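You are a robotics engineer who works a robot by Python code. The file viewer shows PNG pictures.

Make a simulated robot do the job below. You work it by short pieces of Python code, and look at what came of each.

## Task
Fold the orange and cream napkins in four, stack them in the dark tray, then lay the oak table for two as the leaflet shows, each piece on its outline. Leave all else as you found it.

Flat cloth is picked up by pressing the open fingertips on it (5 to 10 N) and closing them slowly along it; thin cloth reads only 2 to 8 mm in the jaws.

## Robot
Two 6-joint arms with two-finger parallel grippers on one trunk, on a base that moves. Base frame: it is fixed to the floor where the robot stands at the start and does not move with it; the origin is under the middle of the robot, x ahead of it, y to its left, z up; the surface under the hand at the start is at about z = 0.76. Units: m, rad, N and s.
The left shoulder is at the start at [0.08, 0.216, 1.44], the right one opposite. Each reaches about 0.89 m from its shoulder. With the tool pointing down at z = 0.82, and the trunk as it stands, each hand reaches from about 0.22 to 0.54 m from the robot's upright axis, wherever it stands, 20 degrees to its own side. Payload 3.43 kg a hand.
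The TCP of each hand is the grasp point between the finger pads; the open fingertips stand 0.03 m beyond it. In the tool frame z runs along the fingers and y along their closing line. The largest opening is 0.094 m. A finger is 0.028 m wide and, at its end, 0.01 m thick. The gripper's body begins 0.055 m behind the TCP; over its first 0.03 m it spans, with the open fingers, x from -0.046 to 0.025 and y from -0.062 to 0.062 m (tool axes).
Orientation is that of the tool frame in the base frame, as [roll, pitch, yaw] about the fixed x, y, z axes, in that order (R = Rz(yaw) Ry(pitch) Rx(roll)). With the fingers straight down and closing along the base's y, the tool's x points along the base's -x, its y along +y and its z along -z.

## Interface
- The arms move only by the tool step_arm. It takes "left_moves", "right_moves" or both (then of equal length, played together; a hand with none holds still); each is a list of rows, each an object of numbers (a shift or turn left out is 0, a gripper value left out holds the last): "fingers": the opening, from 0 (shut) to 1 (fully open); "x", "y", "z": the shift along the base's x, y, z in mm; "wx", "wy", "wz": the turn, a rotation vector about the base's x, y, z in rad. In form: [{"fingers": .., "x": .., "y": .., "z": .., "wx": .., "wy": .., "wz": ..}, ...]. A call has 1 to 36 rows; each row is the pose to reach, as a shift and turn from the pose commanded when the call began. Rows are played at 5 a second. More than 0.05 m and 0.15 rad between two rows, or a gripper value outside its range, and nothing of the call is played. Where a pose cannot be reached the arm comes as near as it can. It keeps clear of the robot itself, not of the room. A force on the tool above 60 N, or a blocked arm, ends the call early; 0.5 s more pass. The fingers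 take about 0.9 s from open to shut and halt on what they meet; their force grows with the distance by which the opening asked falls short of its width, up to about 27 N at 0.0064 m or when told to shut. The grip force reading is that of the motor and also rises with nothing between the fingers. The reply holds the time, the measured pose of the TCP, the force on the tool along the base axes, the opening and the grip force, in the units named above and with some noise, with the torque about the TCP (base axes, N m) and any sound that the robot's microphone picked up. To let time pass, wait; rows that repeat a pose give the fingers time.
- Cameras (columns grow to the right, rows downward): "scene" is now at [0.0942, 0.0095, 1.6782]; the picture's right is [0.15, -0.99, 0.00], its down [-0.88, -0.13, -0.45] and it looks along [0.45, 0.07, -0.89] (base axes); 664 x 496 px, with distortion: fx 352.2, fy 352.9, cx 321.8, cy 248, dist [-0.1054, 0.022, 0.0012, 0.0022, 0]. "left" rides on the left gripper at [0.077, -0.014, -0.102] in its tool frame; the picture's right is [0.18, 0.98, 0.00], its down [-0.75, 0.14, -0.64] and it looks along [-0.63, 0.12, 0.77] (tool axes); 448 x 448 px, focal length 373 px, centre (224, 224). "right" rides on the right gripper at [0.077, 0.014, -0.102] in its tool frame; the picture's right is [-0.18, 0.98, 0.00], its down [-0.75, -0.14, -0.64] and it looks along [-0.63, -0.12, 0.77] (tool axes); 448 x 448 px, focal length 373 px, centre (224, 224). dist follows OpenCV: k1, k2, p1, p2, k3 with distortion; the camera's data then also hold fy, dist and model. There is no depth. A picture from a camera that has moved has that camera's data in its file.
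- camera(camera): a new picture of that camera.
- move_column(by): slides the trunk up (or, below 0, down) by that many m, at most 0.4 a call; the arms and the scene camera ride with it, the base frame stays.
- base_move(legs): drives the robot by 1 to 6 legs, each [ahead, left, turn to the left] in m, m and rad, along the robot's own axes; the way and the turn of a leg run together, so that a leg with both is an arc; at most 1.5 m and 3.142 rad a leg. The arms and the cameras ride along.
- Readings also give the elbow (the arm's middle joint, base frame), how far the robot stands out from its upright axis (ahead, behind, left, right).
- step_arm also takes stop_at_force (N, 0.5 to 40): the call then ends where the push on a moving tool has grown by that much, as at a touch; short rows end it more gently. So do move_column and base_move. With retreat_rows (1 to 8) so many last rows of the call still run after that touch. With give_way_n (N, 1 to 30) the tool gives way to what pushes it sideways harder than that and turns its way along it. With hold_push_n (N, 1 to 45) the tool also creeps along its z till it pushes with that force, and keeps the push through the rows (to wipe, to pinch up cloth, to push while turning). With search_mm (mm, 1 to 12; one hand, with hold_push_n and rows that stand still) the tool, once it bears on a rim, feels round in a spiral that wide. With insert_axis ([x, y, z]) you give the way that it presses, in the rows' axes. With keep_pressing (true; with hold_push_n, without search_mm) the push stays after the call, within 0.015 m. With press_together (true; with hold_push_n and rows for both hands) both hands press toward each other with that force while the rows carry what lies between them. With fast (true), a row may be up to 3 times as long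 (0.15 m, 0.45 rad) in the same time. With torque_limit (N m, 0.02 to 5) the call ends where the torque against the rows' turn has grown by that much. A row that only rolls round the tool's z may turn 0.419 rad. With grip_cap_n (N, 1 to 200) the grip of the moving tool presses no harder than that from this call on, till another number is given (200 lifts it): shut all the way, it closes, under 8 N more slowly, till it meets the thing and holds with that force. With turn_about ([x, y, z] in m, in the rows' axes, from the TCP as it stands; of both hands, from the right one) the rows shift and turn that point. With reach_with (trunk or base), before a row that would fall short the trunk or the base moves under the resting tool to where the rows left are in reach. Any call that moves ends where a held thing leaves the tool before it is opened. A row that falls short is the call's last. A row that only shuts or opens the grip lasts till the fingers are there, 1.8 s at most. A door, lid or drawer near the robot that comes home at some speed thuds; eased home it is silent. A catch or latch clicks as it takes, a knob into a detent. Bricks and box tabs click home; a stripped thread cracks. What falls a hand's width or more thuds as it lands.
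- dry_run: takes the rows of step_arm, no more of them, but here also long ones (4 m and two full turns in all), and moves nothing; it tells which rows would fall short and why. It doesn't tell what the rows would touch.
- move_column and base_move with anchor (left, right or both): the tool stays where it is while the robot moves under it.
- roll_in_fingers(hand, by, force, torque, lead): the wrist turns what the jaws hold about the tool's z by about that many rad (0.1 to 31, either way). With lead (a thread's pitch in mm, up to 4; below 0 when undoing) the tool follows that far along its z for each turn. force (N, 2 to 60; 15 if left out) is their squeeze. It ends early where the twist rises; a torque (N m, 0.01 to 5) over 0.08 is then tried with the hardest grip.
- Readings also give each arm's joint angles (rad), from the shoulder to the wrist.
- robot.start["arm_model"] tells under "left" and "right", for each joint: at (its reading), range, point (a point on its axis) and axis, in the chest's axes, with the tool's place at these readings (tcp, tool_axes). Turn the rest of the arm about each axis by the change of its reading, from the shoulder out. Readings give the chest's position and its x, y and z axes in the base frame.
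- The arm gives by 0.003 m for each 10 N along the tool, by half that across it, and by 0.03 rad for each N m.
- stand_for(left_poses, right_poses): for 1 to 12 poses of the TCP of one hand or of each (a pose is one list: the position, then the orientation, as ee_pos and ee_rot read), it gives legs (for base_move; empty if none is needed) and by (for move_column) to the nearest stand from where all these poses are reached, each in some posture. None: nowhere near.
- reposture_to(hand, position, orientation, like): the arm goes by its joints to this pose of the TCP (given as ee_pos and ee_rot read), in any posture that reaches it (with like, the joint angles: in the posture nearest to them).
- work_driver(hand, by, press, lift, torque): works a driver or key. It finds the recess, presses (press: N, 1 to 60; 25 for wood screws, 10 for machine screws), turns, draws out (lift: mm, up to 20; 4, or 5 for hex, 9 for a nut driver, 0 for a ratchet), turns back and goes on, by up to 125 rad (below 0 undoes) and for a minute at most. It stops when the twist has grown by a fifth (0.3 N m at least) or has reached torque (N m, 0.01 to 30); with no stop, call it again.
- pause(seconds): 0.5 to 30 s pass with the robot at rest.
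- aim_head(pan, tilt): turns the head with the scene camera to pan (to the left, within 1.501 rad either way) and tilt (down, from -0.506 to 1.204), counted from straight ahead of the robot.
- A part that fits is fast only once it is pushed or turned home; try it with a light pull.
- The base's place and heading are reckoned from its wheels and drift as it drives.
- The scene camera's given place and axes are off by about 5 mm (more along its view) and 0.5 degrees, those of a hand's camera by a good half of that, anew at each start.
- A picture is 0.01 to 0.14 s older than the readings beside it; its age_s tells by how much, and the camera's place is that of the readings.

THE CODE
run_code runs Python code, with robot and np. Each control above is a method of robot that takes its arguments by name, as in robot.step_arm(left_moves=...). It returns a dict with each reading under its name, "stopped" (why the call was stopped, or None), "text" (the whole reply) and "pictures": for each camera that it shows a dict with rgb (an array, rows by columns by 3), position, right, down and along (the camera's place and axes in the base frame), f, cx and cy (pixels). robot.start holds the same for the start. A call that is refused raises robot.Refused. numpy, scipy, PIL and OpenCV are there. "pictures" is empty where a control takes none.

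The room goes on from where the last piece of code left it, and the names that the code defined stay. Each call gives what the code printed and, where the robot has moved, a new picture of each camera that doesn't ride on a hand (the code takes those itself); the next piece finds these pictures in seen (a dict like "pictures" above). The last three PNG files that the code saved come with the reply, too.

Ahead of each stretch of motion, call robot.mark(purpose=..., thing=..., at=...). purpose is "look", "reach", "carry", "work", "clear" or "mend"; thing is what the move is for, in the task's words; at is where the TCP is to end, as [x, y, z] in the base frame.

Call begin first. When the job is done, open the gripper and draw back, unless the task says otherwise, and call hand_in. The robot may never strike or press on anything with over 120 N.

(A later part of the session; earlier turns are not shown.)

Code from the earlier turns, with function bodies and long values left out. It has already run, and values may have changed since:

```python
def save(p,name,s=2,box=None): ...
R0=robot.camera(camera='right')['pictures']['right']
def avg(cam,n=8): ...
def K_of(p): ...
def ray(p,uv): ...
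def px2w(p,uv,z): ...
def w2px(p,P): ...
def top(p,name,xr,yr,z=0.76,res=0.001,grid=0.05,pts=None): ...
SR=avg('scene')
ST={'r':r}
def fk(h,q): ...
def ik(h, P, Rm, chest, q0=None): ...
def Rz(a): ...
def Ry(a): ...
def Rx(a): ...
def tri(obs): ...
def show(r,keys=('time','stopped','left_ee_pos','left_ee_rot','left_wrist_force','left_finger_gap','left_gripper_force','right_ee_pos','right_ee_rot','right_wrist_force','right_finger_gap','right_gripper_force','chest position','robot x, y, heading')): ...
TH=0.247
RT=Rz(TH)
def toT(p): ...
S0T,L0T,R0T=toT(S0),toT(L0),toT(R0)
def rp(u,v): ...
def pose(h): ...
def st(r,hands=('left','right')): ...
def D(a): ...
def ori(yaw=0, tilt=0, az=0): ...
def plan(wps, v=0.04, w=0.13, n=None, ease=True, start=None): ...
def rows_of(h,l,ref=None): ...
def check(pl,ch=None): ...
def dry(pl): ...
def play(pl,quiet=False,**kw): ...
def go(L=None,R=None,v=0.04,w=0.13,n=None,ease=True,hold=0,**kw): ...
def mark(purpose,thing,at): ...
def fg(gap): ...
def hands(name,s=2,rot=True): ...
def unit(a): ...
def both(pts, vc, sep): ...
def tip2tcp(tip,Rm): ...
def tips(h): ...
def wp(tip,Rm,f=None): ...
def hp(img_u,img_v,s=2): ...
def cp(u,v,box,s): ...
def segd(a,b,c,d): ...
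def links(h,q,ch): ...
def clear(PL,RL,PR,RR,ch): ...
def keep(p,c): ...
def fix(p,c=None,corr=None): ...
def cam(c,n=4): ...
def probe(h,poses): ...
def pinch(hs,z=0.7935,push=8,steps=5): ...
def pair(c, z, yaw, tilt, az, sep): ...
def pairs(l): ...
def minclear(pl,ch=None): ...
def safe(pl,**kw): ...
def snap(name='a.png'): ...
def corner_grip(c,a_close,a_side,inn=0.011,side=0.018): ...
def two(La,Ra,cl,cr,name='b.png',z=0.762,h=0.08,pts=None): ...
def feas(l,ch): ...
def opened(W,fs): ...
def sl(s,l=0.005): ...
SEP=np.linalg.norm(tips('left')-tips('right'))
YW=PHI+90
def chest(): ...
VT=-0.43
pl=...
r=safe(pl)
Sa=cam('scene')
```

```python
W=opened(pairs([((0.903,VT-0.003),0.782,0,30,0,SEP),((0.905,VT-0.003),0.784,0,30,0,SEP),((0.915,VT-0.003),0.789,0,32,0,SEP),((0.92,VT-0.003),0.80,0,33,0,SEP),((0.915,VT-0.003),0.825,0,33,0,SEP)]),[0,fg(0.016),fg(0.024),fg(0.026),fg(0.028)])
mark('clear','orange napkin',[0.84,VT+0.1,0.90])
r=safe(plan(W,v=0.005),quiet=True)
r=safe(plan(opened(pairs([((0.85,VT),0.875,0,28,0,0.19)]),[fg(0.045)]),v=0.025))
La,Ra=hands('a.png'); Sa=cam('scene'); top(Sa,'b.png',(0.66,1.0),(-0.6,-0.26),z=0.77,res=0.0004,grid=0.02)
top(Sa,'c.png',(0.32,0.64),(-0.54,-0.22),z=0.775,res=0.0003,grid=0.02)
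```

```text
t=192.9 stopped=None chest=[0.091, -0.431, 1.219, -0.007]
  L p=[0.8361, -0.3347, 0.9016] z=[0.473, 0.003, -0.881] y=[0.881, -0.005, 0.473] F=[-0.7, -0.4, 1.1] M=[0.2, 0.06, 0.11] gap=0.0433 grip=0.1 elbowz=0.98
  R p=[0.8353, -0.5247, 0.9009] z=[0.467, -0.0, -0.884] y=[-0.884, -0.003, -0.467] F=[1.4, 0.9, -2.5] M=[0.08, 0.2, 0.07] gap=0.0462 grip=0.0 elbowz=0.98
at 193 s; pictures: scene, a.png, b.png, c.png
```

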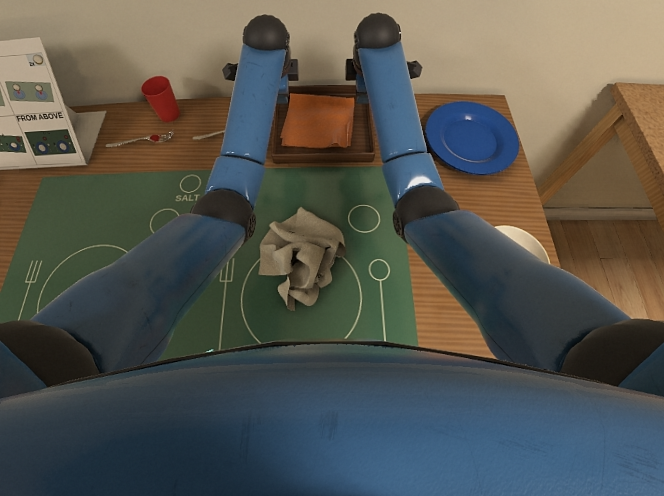

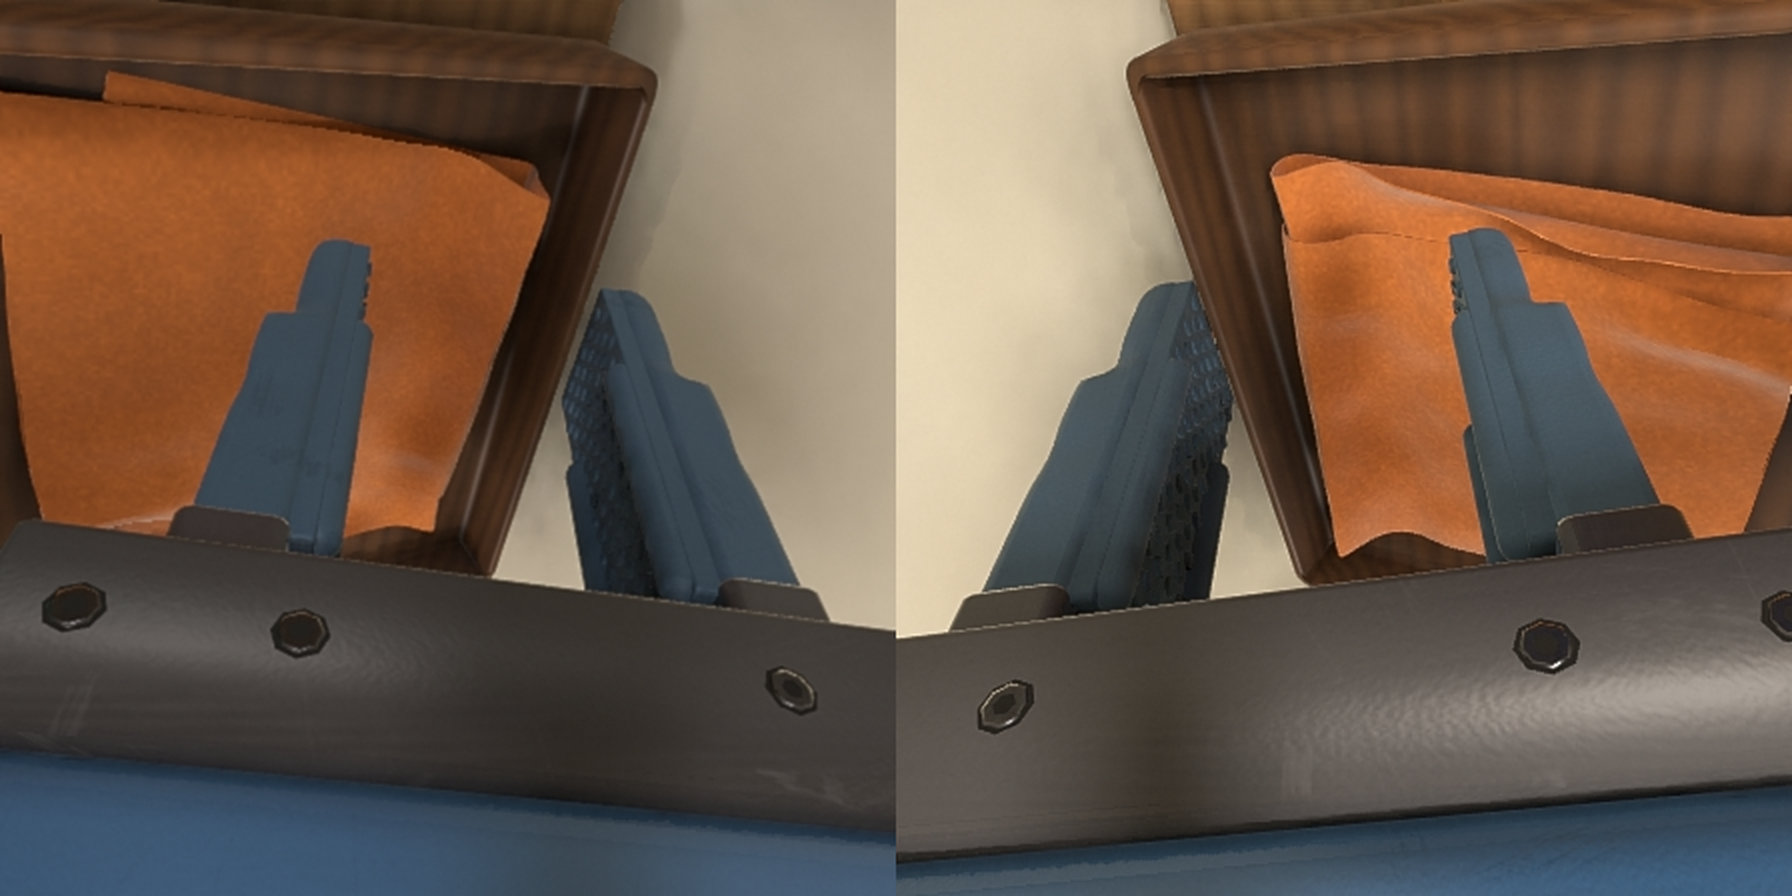

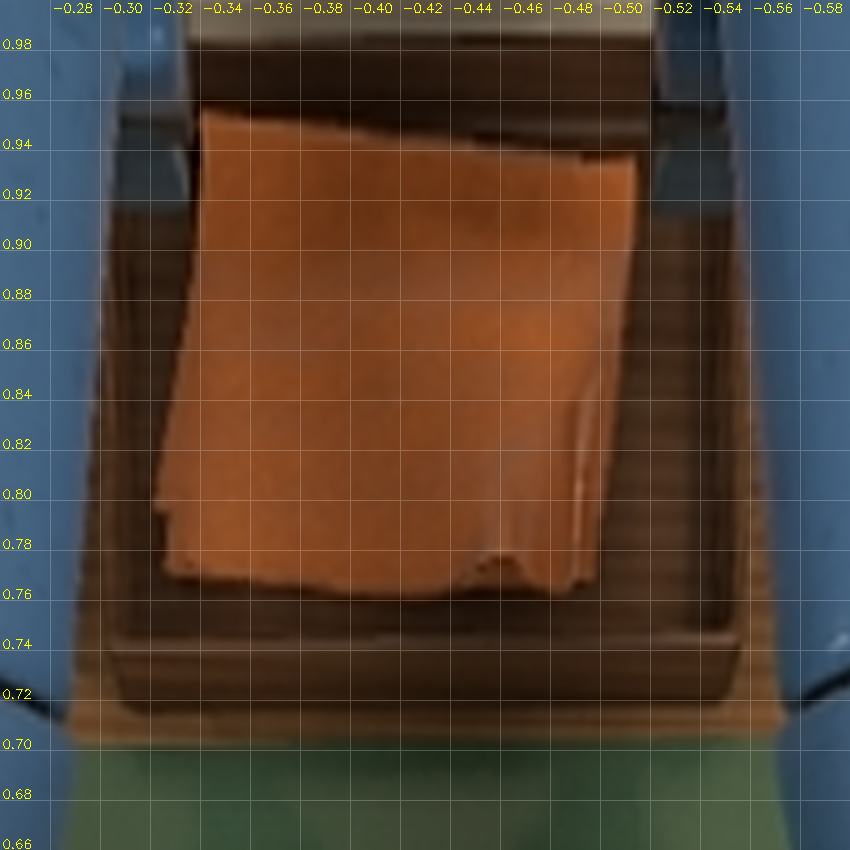

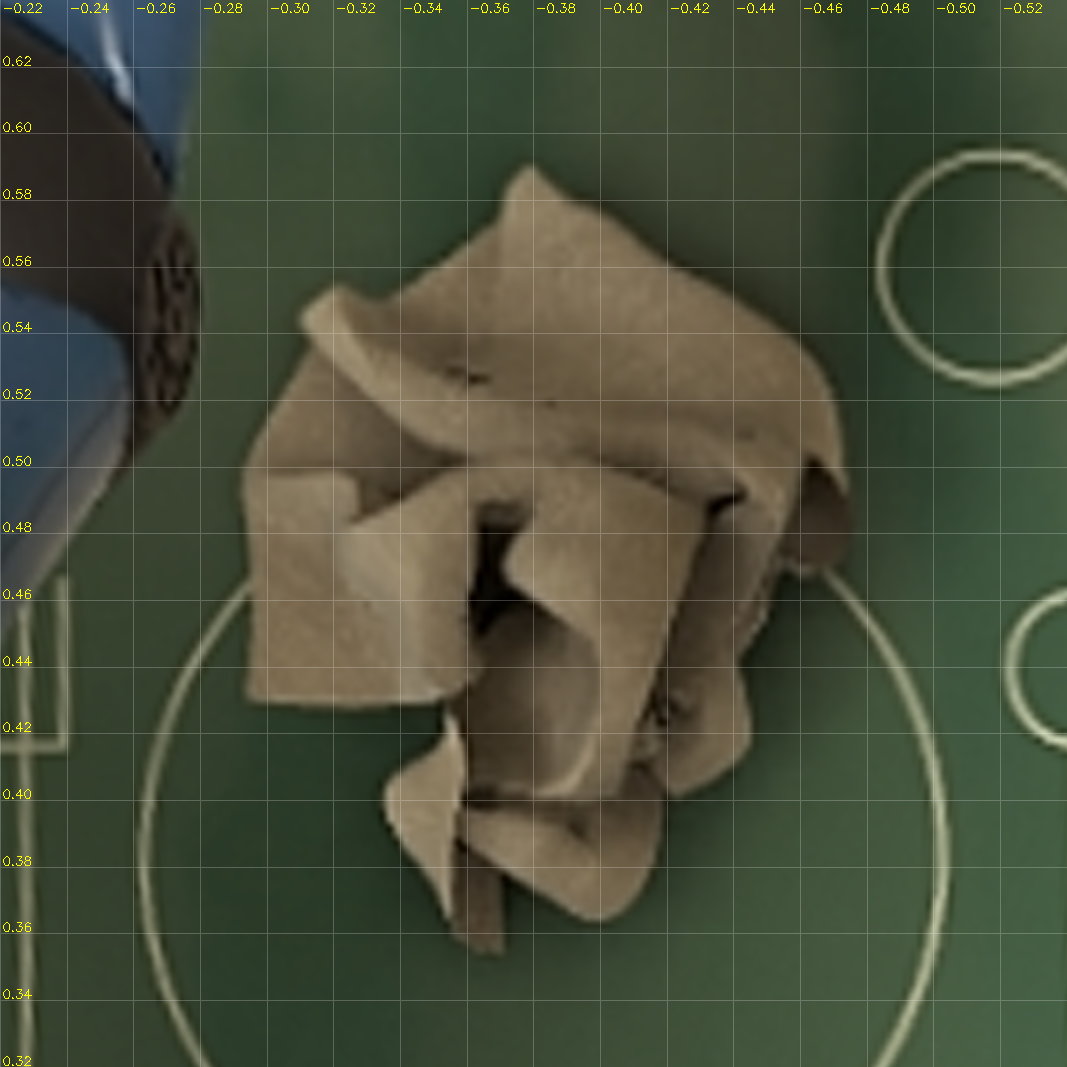

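```python
save(R0,'a.png',6,(10,60,240,290))
Sa=cam('scene',10); save(Sa,'b.png',11,(250,200,355,318))
save(SR,'c.png',14,(185,330,265,395))
```

```text
at 193 s; pictures: a.png, b.png, c.png
```

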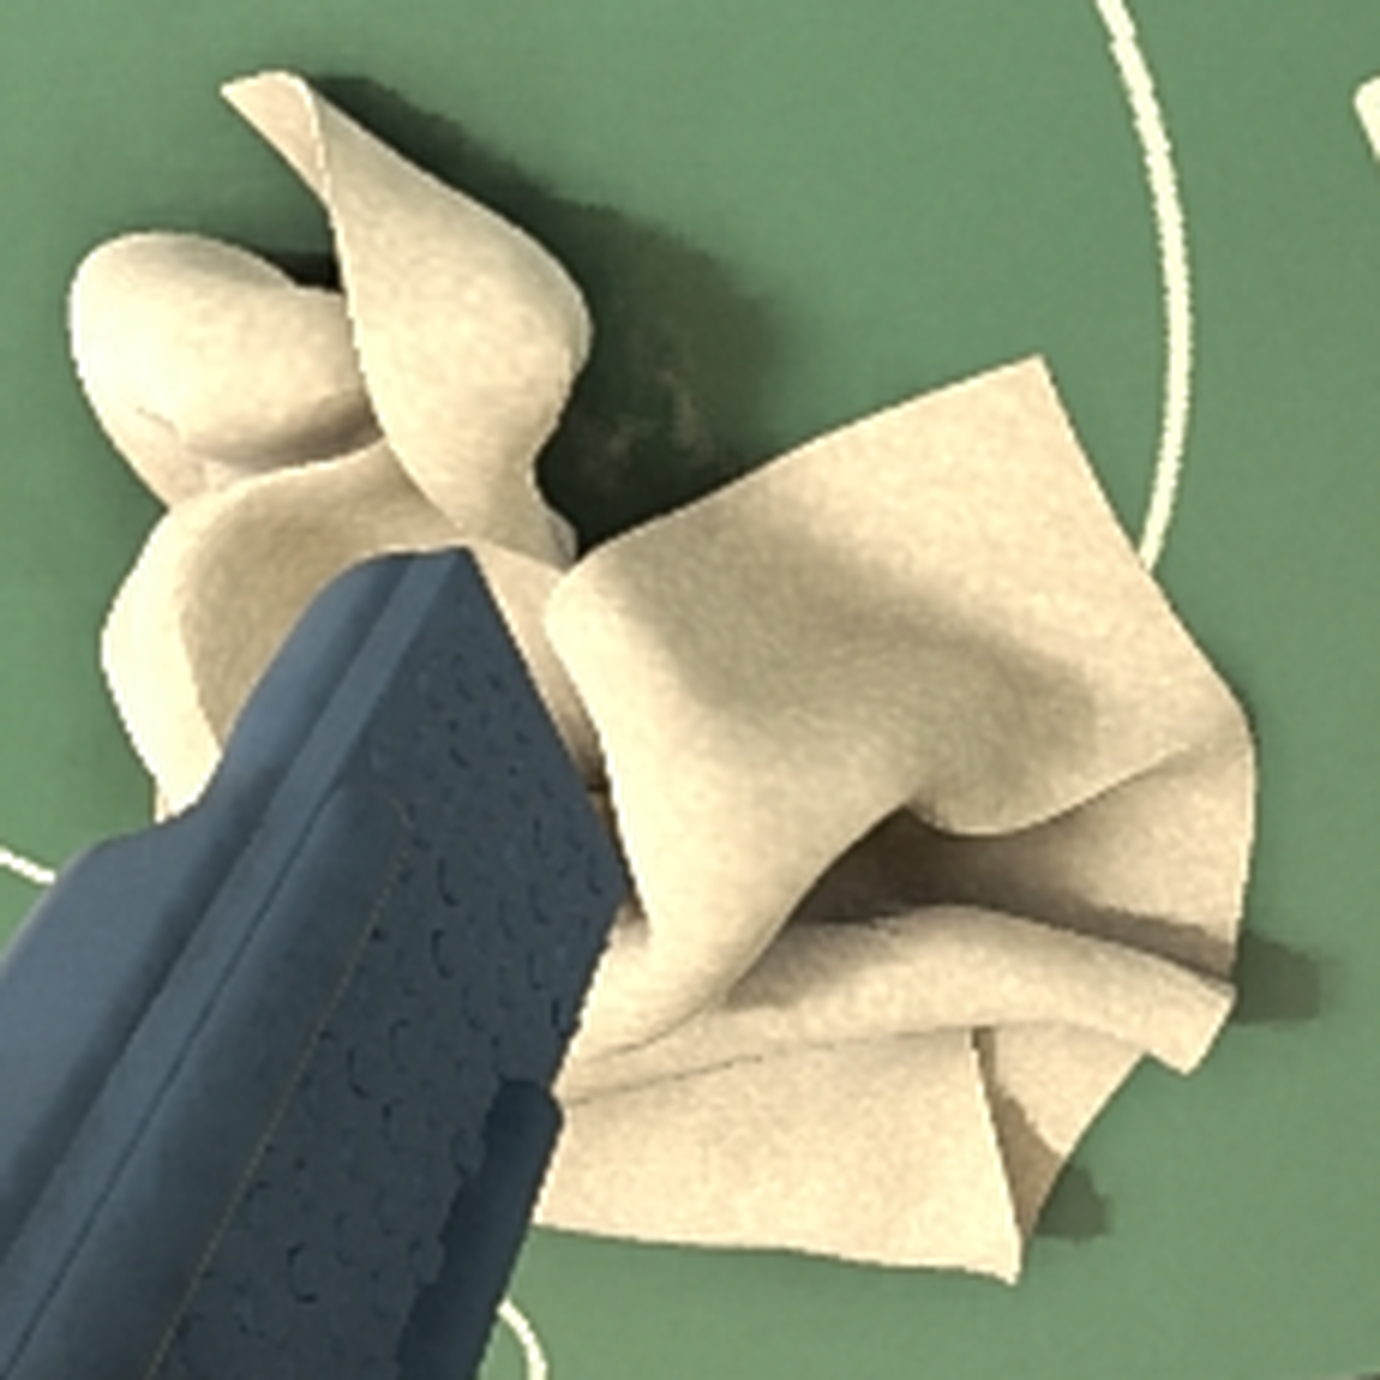

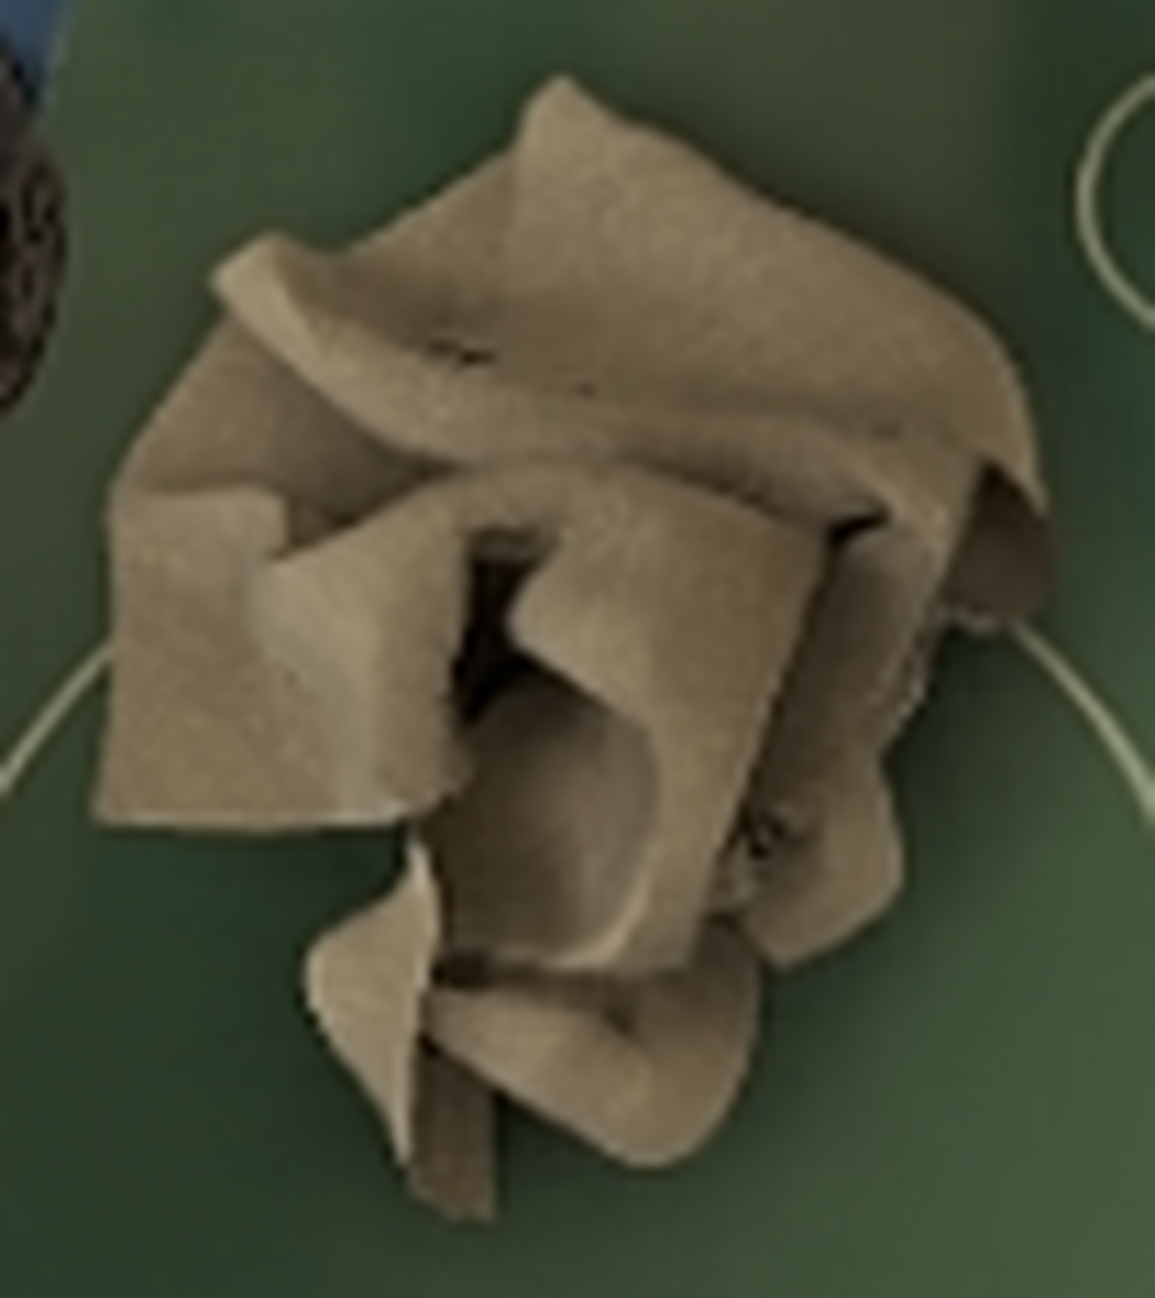

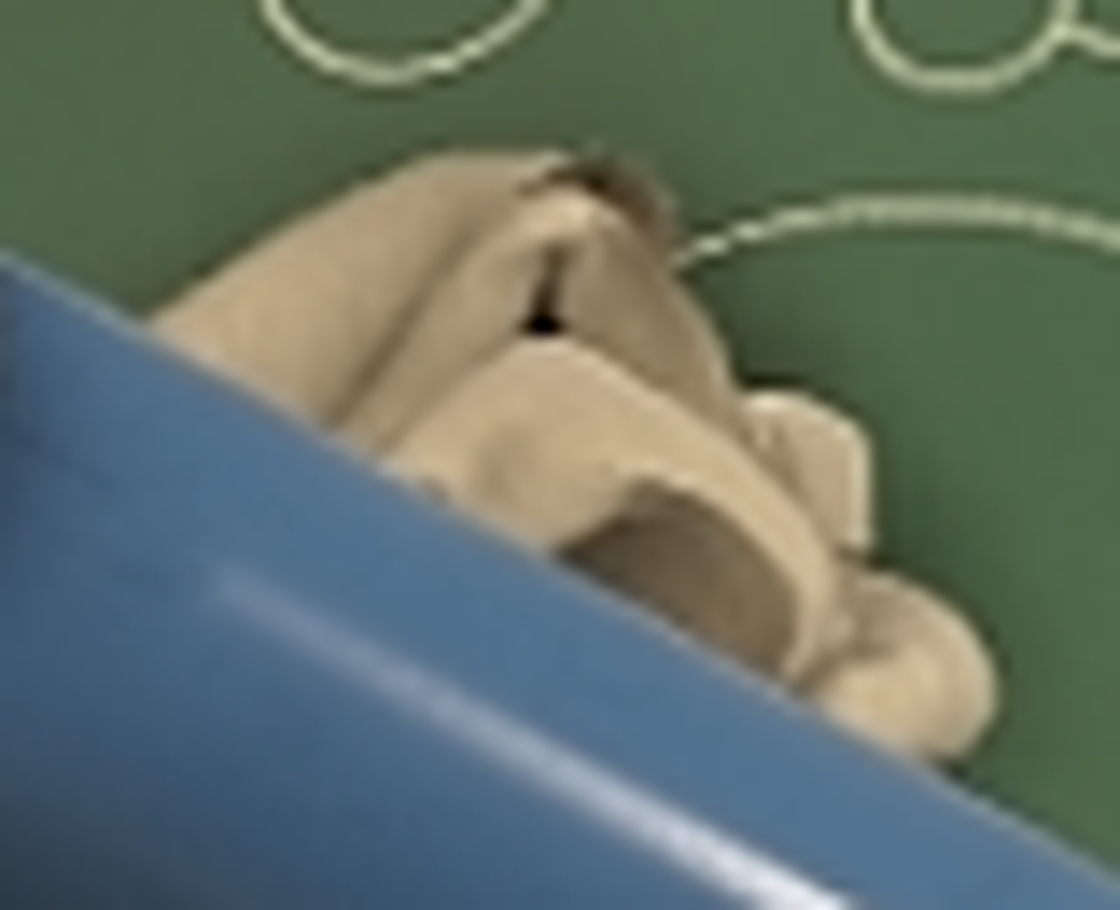

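```python
R0f=fix(R0T,'right')
for z in (0.765,0.775): print(z,[px2w(R0f,cp(*q,(10,60),6),z).round(3)[:2].tolist() for q in ((1040,357),(975,1040),(1015,1280),(565,1105),(225,90))])
mark('reach','cream napkin, corners',[0.449,-0.305,0.793])
r=robot.move_column(by=0.15,anchor='both'); st(r,())
r=robot.base_move(legs=[[-0.05,0,0]]); st(r)
g1=np.array([0.449,-0.305,0])
pl=plan({'left':[([0.58,-0.30,0.90],ori(-45,10),fg(0.044)),(g1+[0,0,0.845],ori(0),fg(0.044))],'right':[([0.68,-0.49,0.90],ori(45,10),fg(0.044)),([0.56,-0.455,0.885],ori(5),fg(0.044))]},v=0.04)
minclear(pl); r=safe(pl)
La,Ra=hands('a.png'); two(La,Ra,g1,(0.54,-0.40),z=0.764,h=0.09,pts=[g1])
```

```text
0.765 [[0.434, -0.295], [0.545, -0.369], [0.604, -0.393], [0.527, -0.446], [0.356, -0.375]]
0.775 [[0.431, -0.292], [0.538, -0.363], [0.595, -0.387], [0.52, -0.438], [0.355, -0.37]]
t=195.7 stopped=None chest=[0.091, -0.431, 1.367, -0.007]
t=197.2 stopped=None chest=[0.037, -0.431, 1.367, -0.007]
  L p=[0.7844, -0.3344, 0.9041] z=[0.476, 0.003, -0.88] y=[0.88, -0.005, 0.476] F=[-0.9, -0.1, 0.9] M=[-0.2, -0.04, 0.1] gap=0.0433 grip=0.0 elbowz=1.11
  R p=[0.7834, -0.5244, 0.9032] z=[0.474, -0.0, -0.881] y=[-0.881, -0.003, -0.474] F=[0.8, 0.6, -0.8] M=[-0.15, 0.12, -0.03] gap=0.0462 grip=0.0 elbowz=1.12
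clear [0.188, 0.187, 0.189, 0.193, 0.199, 0.204, 0.209, 0.205, 0.2, 0.196, 0.192, 0.188, 0.186, 0.185]
t=201.1 stopped=None chest=[0.042, -0.431, 1.367, -0.007]
  L p=[0.451, -0.3052, 0.8434] z=[-0.002, -0.006, -1.0] y=[0.0, 1.0, -0.006] F=[1.7, 0.4, 2.5] M=[-0.13, 0.21, -0.2] gap=0.0433 grip=0.2 elbowz=1.00
  R p=[0.5621, -0.4546, 0.8838] z=[-0.0, 0.002, -1.0] y=[-0.086, 0.996, 0.002] F=[1.2, 0.3, -0.1] M=[0.23, 0.15, 0.11] gap=0.0462 grip=0.0 elbowz=1.04
at 201 s; pictures: scene, a.png, b.png
```

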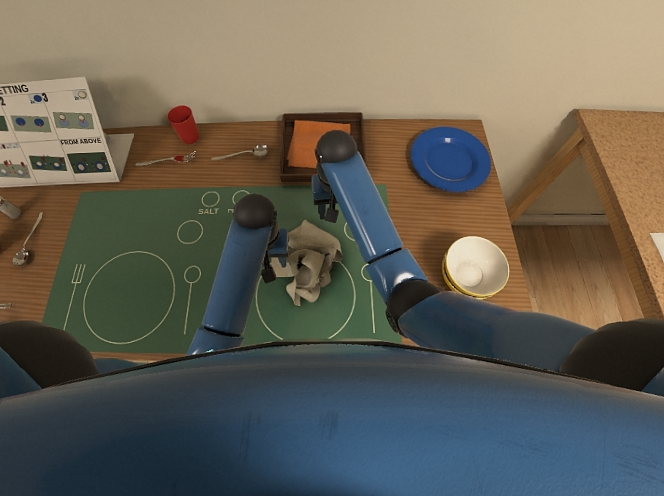

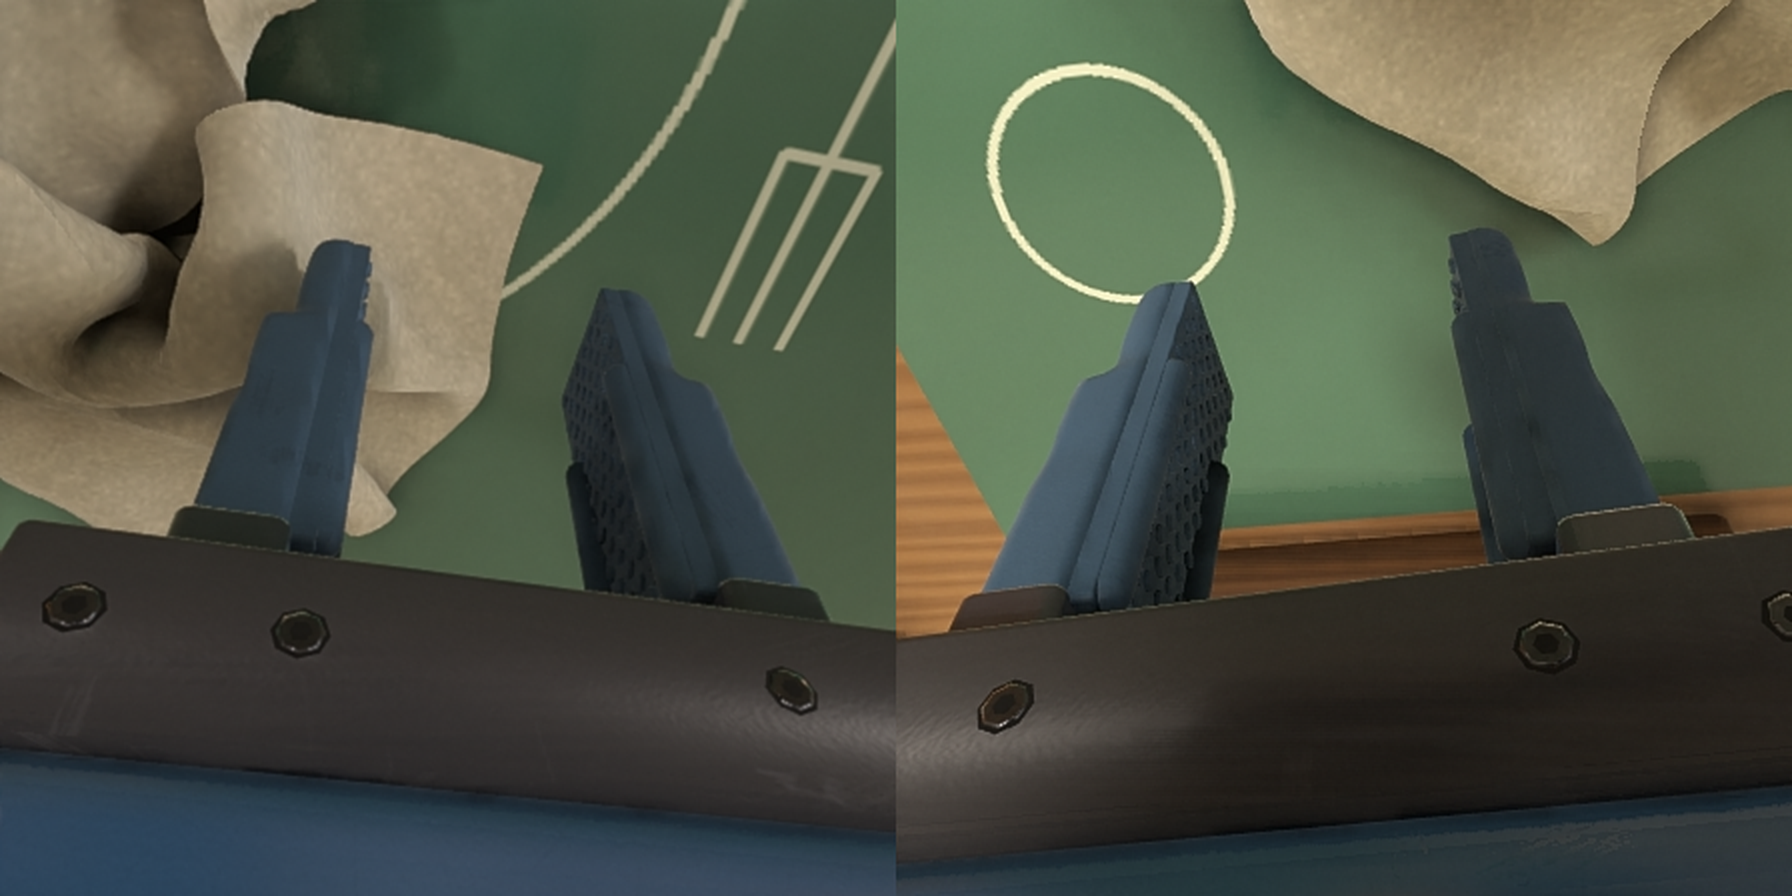

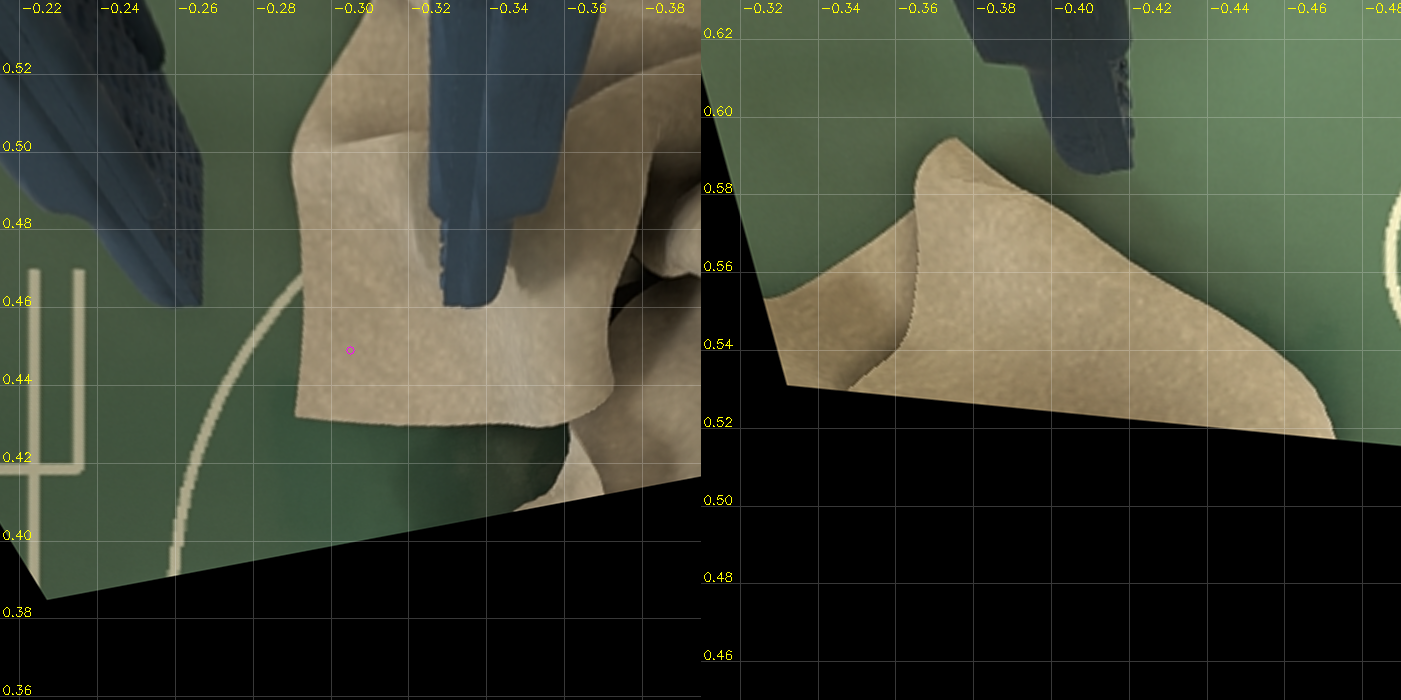

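```python
g1=np.array([0.448,-0.303,0])
r=go(L=[(g1+[0,0,0.797],ori(0,0.7,-90))],v=0.018,quiet=True)
mark('work','cream napkin, pinch the first corner',g1+[0,0,0.792])
r=pinch(['left'],z=0.7925,push=8,steps=3)
snap('c.png')
tl=tips('left')
pl=plan({'left':[wp(tl+[0,0,0.004],ori(0,3,-70),0),wp(tl+[0,0.003,0.012],ori(-25,30,-70),0)],'right':[(pose('right')[0],),([0.535,-0.395,0.865],ori(0),fg(0.044))]},v=0.025,w=0.1)
minclear(pl)
mark('reach','cream napkin, second corner',[0.54,-0.385,0.795])
r=safe(pl)
La,Ra=hands('a.png'); top(Ra,'b.png',(0.45,0.62),(-0.47,-0.28),z=0.772,res=0.0002,grid=0.02)
```

```text
t=205.9 stopped=None chest=[0.041, -0.431, 1.367, -0.007]
  L p=[0.4489, -0.3033, 0.7917] z=[0.005, -0.013, -1.0] y=[-0.005, 1.0, -0.013] F=[-0.4, 0.6, 9.1] M=[-0.04, -0.37, 0.06] gap=0.0018 grip=27.5 elbowz=1.00
clear [0.196, 0.207, 0.213, 0.214, 0.21, 0.201, 0.19, 0.185]
t=207.9 stopped=None chest=[0.042, -0.431, 1.367, -0.007]
  L p=[0.4433, -0.2858, 0.7971] z=[0.17, -0.467, -0.868] y=[0.459, 0.817, -0.349] F=[-1.5, -0.7, 1.0] M=[0.17, -0.27, 0.13] gap=0.0018 grip=27.4 elbowz=1.00
  R p=[0.5352, -0.3948, 0.8646] z=[-0.002, 0.002, -1.0] y=[0.001, 1.0, 0.002] F=[1.3, 1.1, -0.7] M=[-0.15, 0.26, 0.09] gap=0.0462 grip=0.1 elbowz=1.04
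at 208 s; pictures: scene, c.png, a.png, b.png
```

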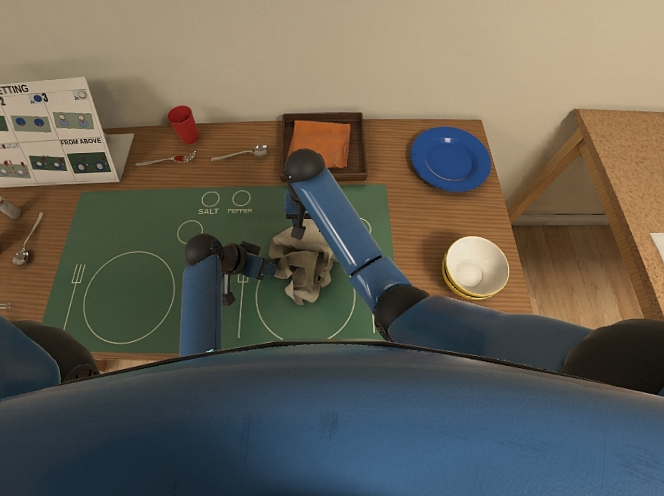

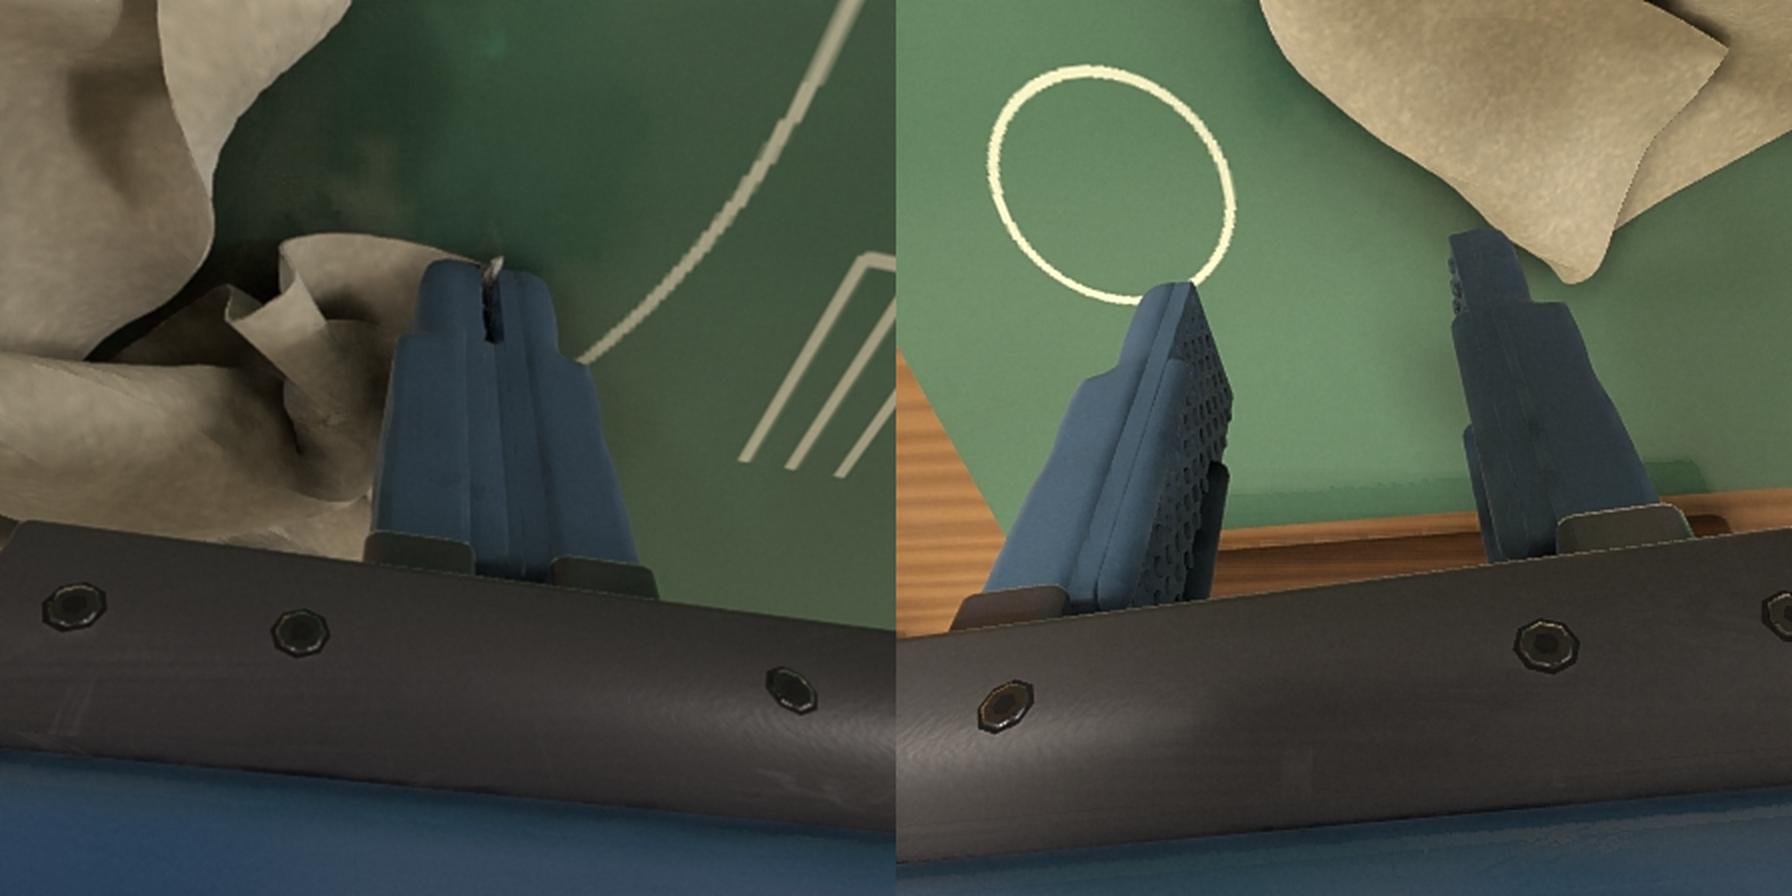

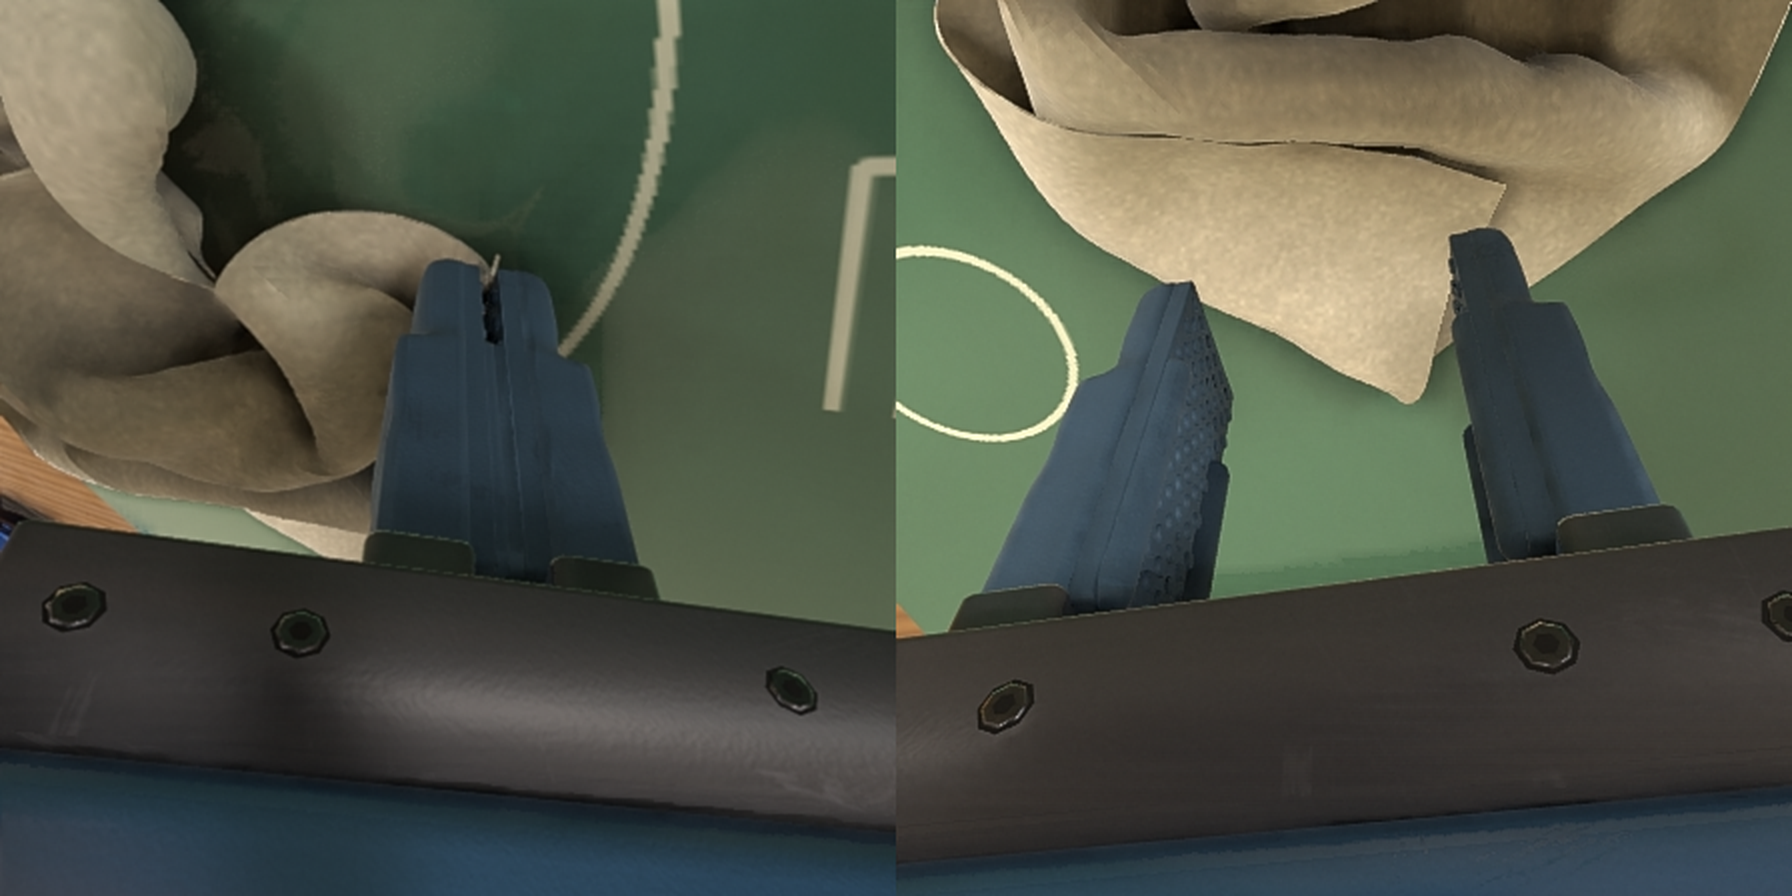

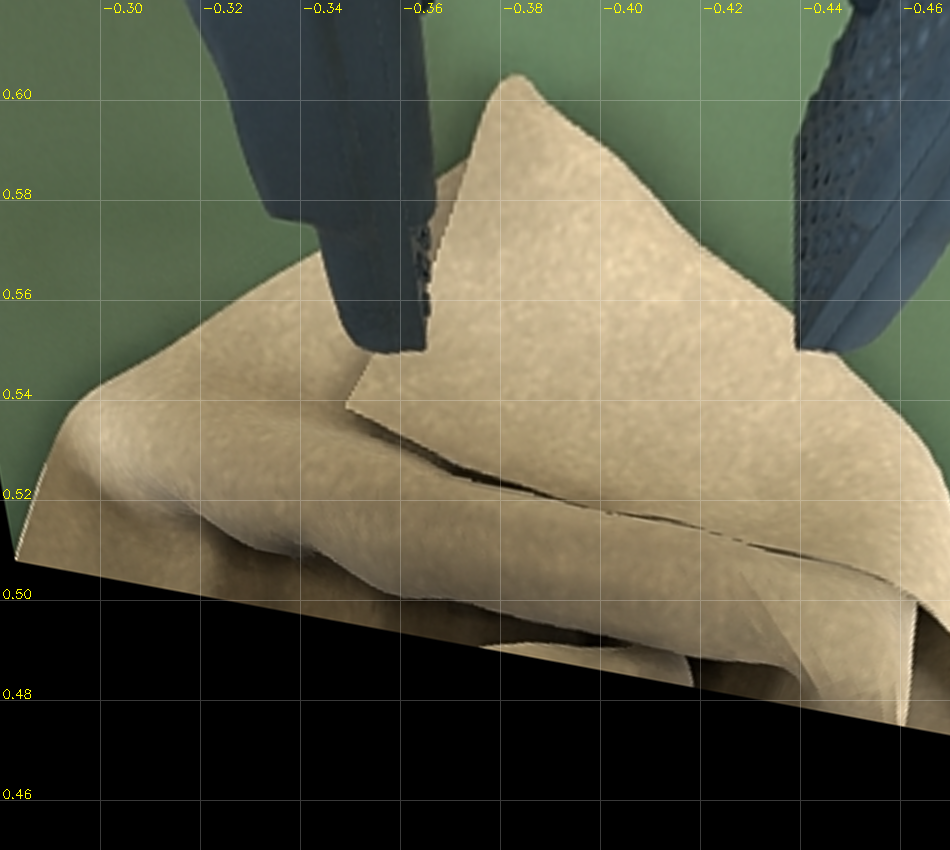

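```python
g2=corner_grip((0.539,-0.349),-117,-27,inn=0.011,side=0.017); print(g2)
tl=tips('left')
pl=plan({'left':[wp(tl,ori(-28,38,-70),0),wp(tl,ori(-28,38,-70),0)],'right':[(g2+[-0.003,-0.006,0.83],ori(-24)),(g2+[0,0,0.798],ori(-27,0.3,-117))]},v=0.018)
r=safe(pl)
mark('work','cream napkin, pinch the second corner',g2+[0,0,0.792])
r=pinch(['right'],z=0.7932,push=7,steps=3)
La,Ra=hands('a.png')
```

```text
[ 0.54915322 -0.36651891  0.        ]
t=209.7 stopped=None chest=[0.042, -0.431, 1.367, -0.007]
  L p=[0.4419, -0.2827, 0.7945] z=[0.207, -0.575, -0.791] y=[0.515, 0.752, -0.412] F=[0.0, 1.3, 1.3] M=[0.06, 0.06, -0.09] gap=0.0018 grip=26.6 elbowz=1.00
  R p=[0.5491, -0.3669, 0.7982] z=[-0.001, -0.006, -1.0] y=[0.449, 0.894, -0.006] F=[0.8, -0.0, -0.2] M=[0.11, 0.17, 0.09] gap=0.0462 grip=0.0 elbowz=1.06
t=213.3 stopped=None chest=[0.041, -0.431, 1.367, -0.007]
  R p=[0.5495, -0.3664, 0.7918] z=[0.001, -0.008, -1.0] y=[0.452, 0.892, -0.007] F=[0.8, -1.2, 6.4] M=[0.2, 0.3, 0.08] gap=0.0100 grip=23.6 elbowz=1.06
at 213 s; pictures: scene, a.png
```

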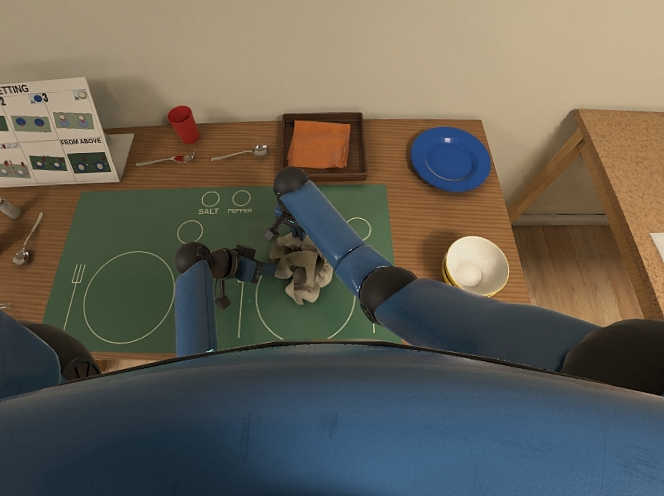

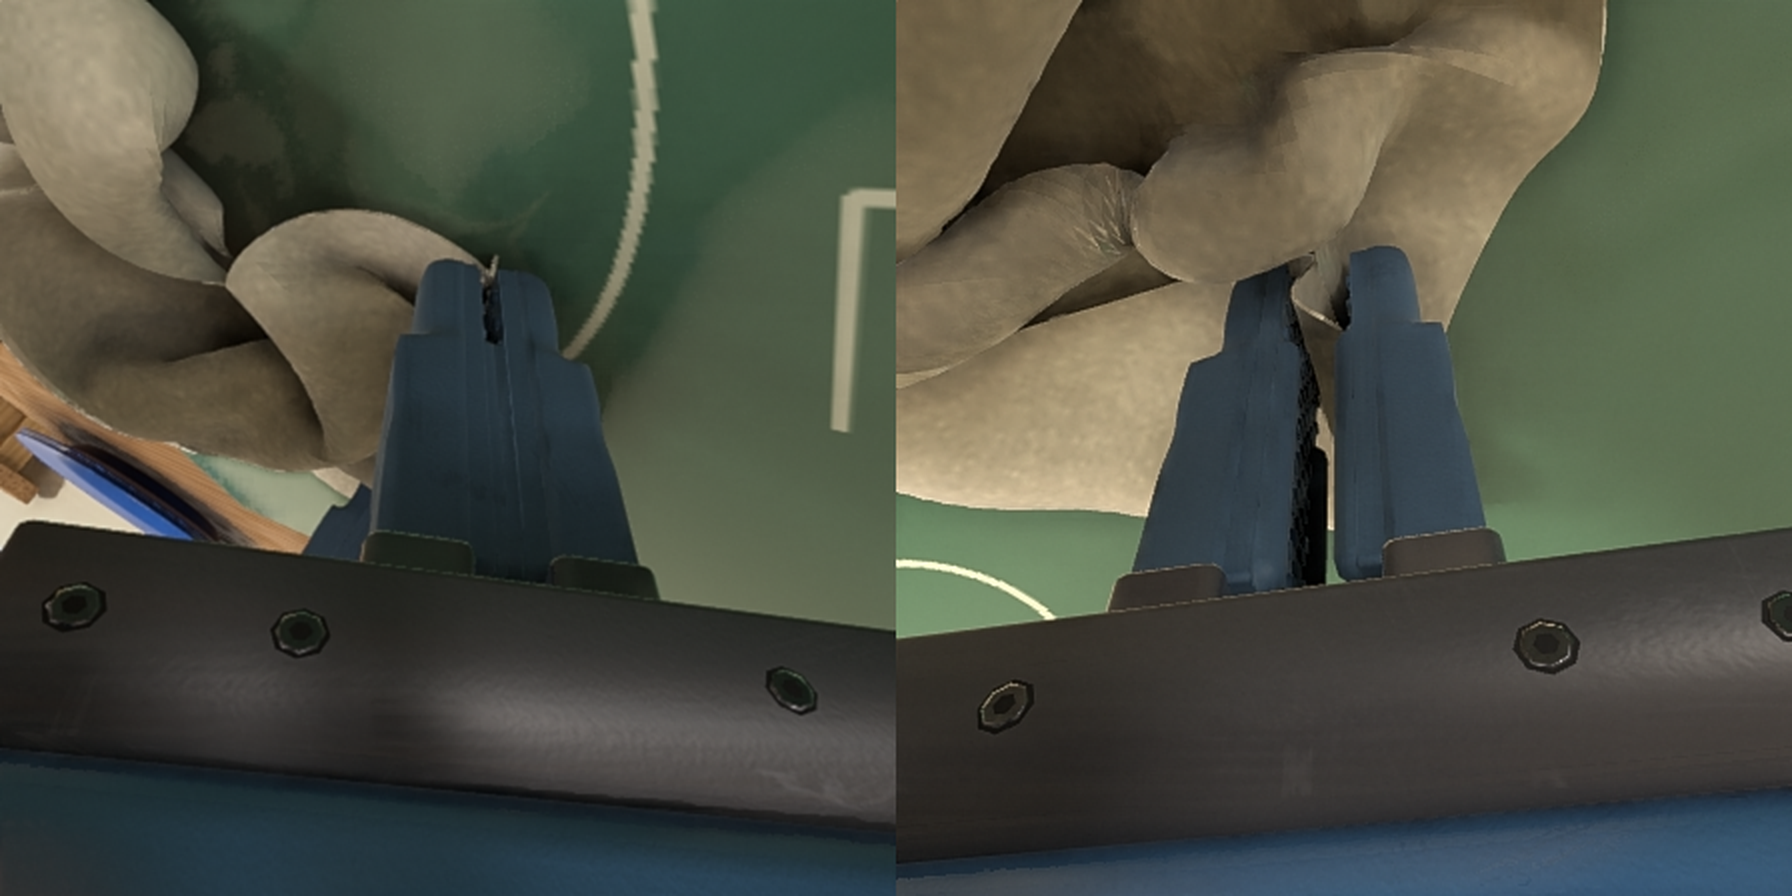

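```python
mark('work','cream napkin, draw the corners apart',[0.50,-0.27,0.88])
pl=plan({'left':[wp([0.455,-0.295,0.79],ori(-35,30,-60),0),wp([0.49,-0.275,0.86],ori(-75,15,-20),0)],'right':[wp([0.555,-0.375,0.81],ori(-15),0),wp([0.55,-0.465,0.87],ori(60,10),0)]},v=0.02,w=0.11)
minclear(pl); r=safe(pl)
La,Ra=hands('a.png'); Sa=cam('scene'); save(Sa,'b.png',6,(210,150,420,330))
```

```text
clear [0.169, 0.171, 0.174, 0.173, 0.173, 0.174, 0.174, 0.176, 0.178, 0.181, 0.184, 0.188, 0.194, 0.2, 0.206, 0.209]
t=216.9 stopped=None chest=[0.042, -0.431, 1.367, -0.007]
  L p=[0.4835, -0.2723, 0.8886] z=[0.241, -0.089, -0.966] y=[0.941, 0.266, 0.211] F=[-1.5, 1.2, 0.1] M=[-0.33, -0.25, -0.12] gap=0.0018 grip=27.2 elbowz=1.00
  R p=[0.5445, -0.4654, 0.8957] z=[0.172, -0.003, -0.985] y=[-0.852, 0.501, -0.15] F=[-0.0, 1.9, -0.4] M=[-0.12, 0.1, 0.02] gap=0.0025 grip=3.0 elbowz=1.02
at 217 s; pictures: scene, a.png, b.png
```

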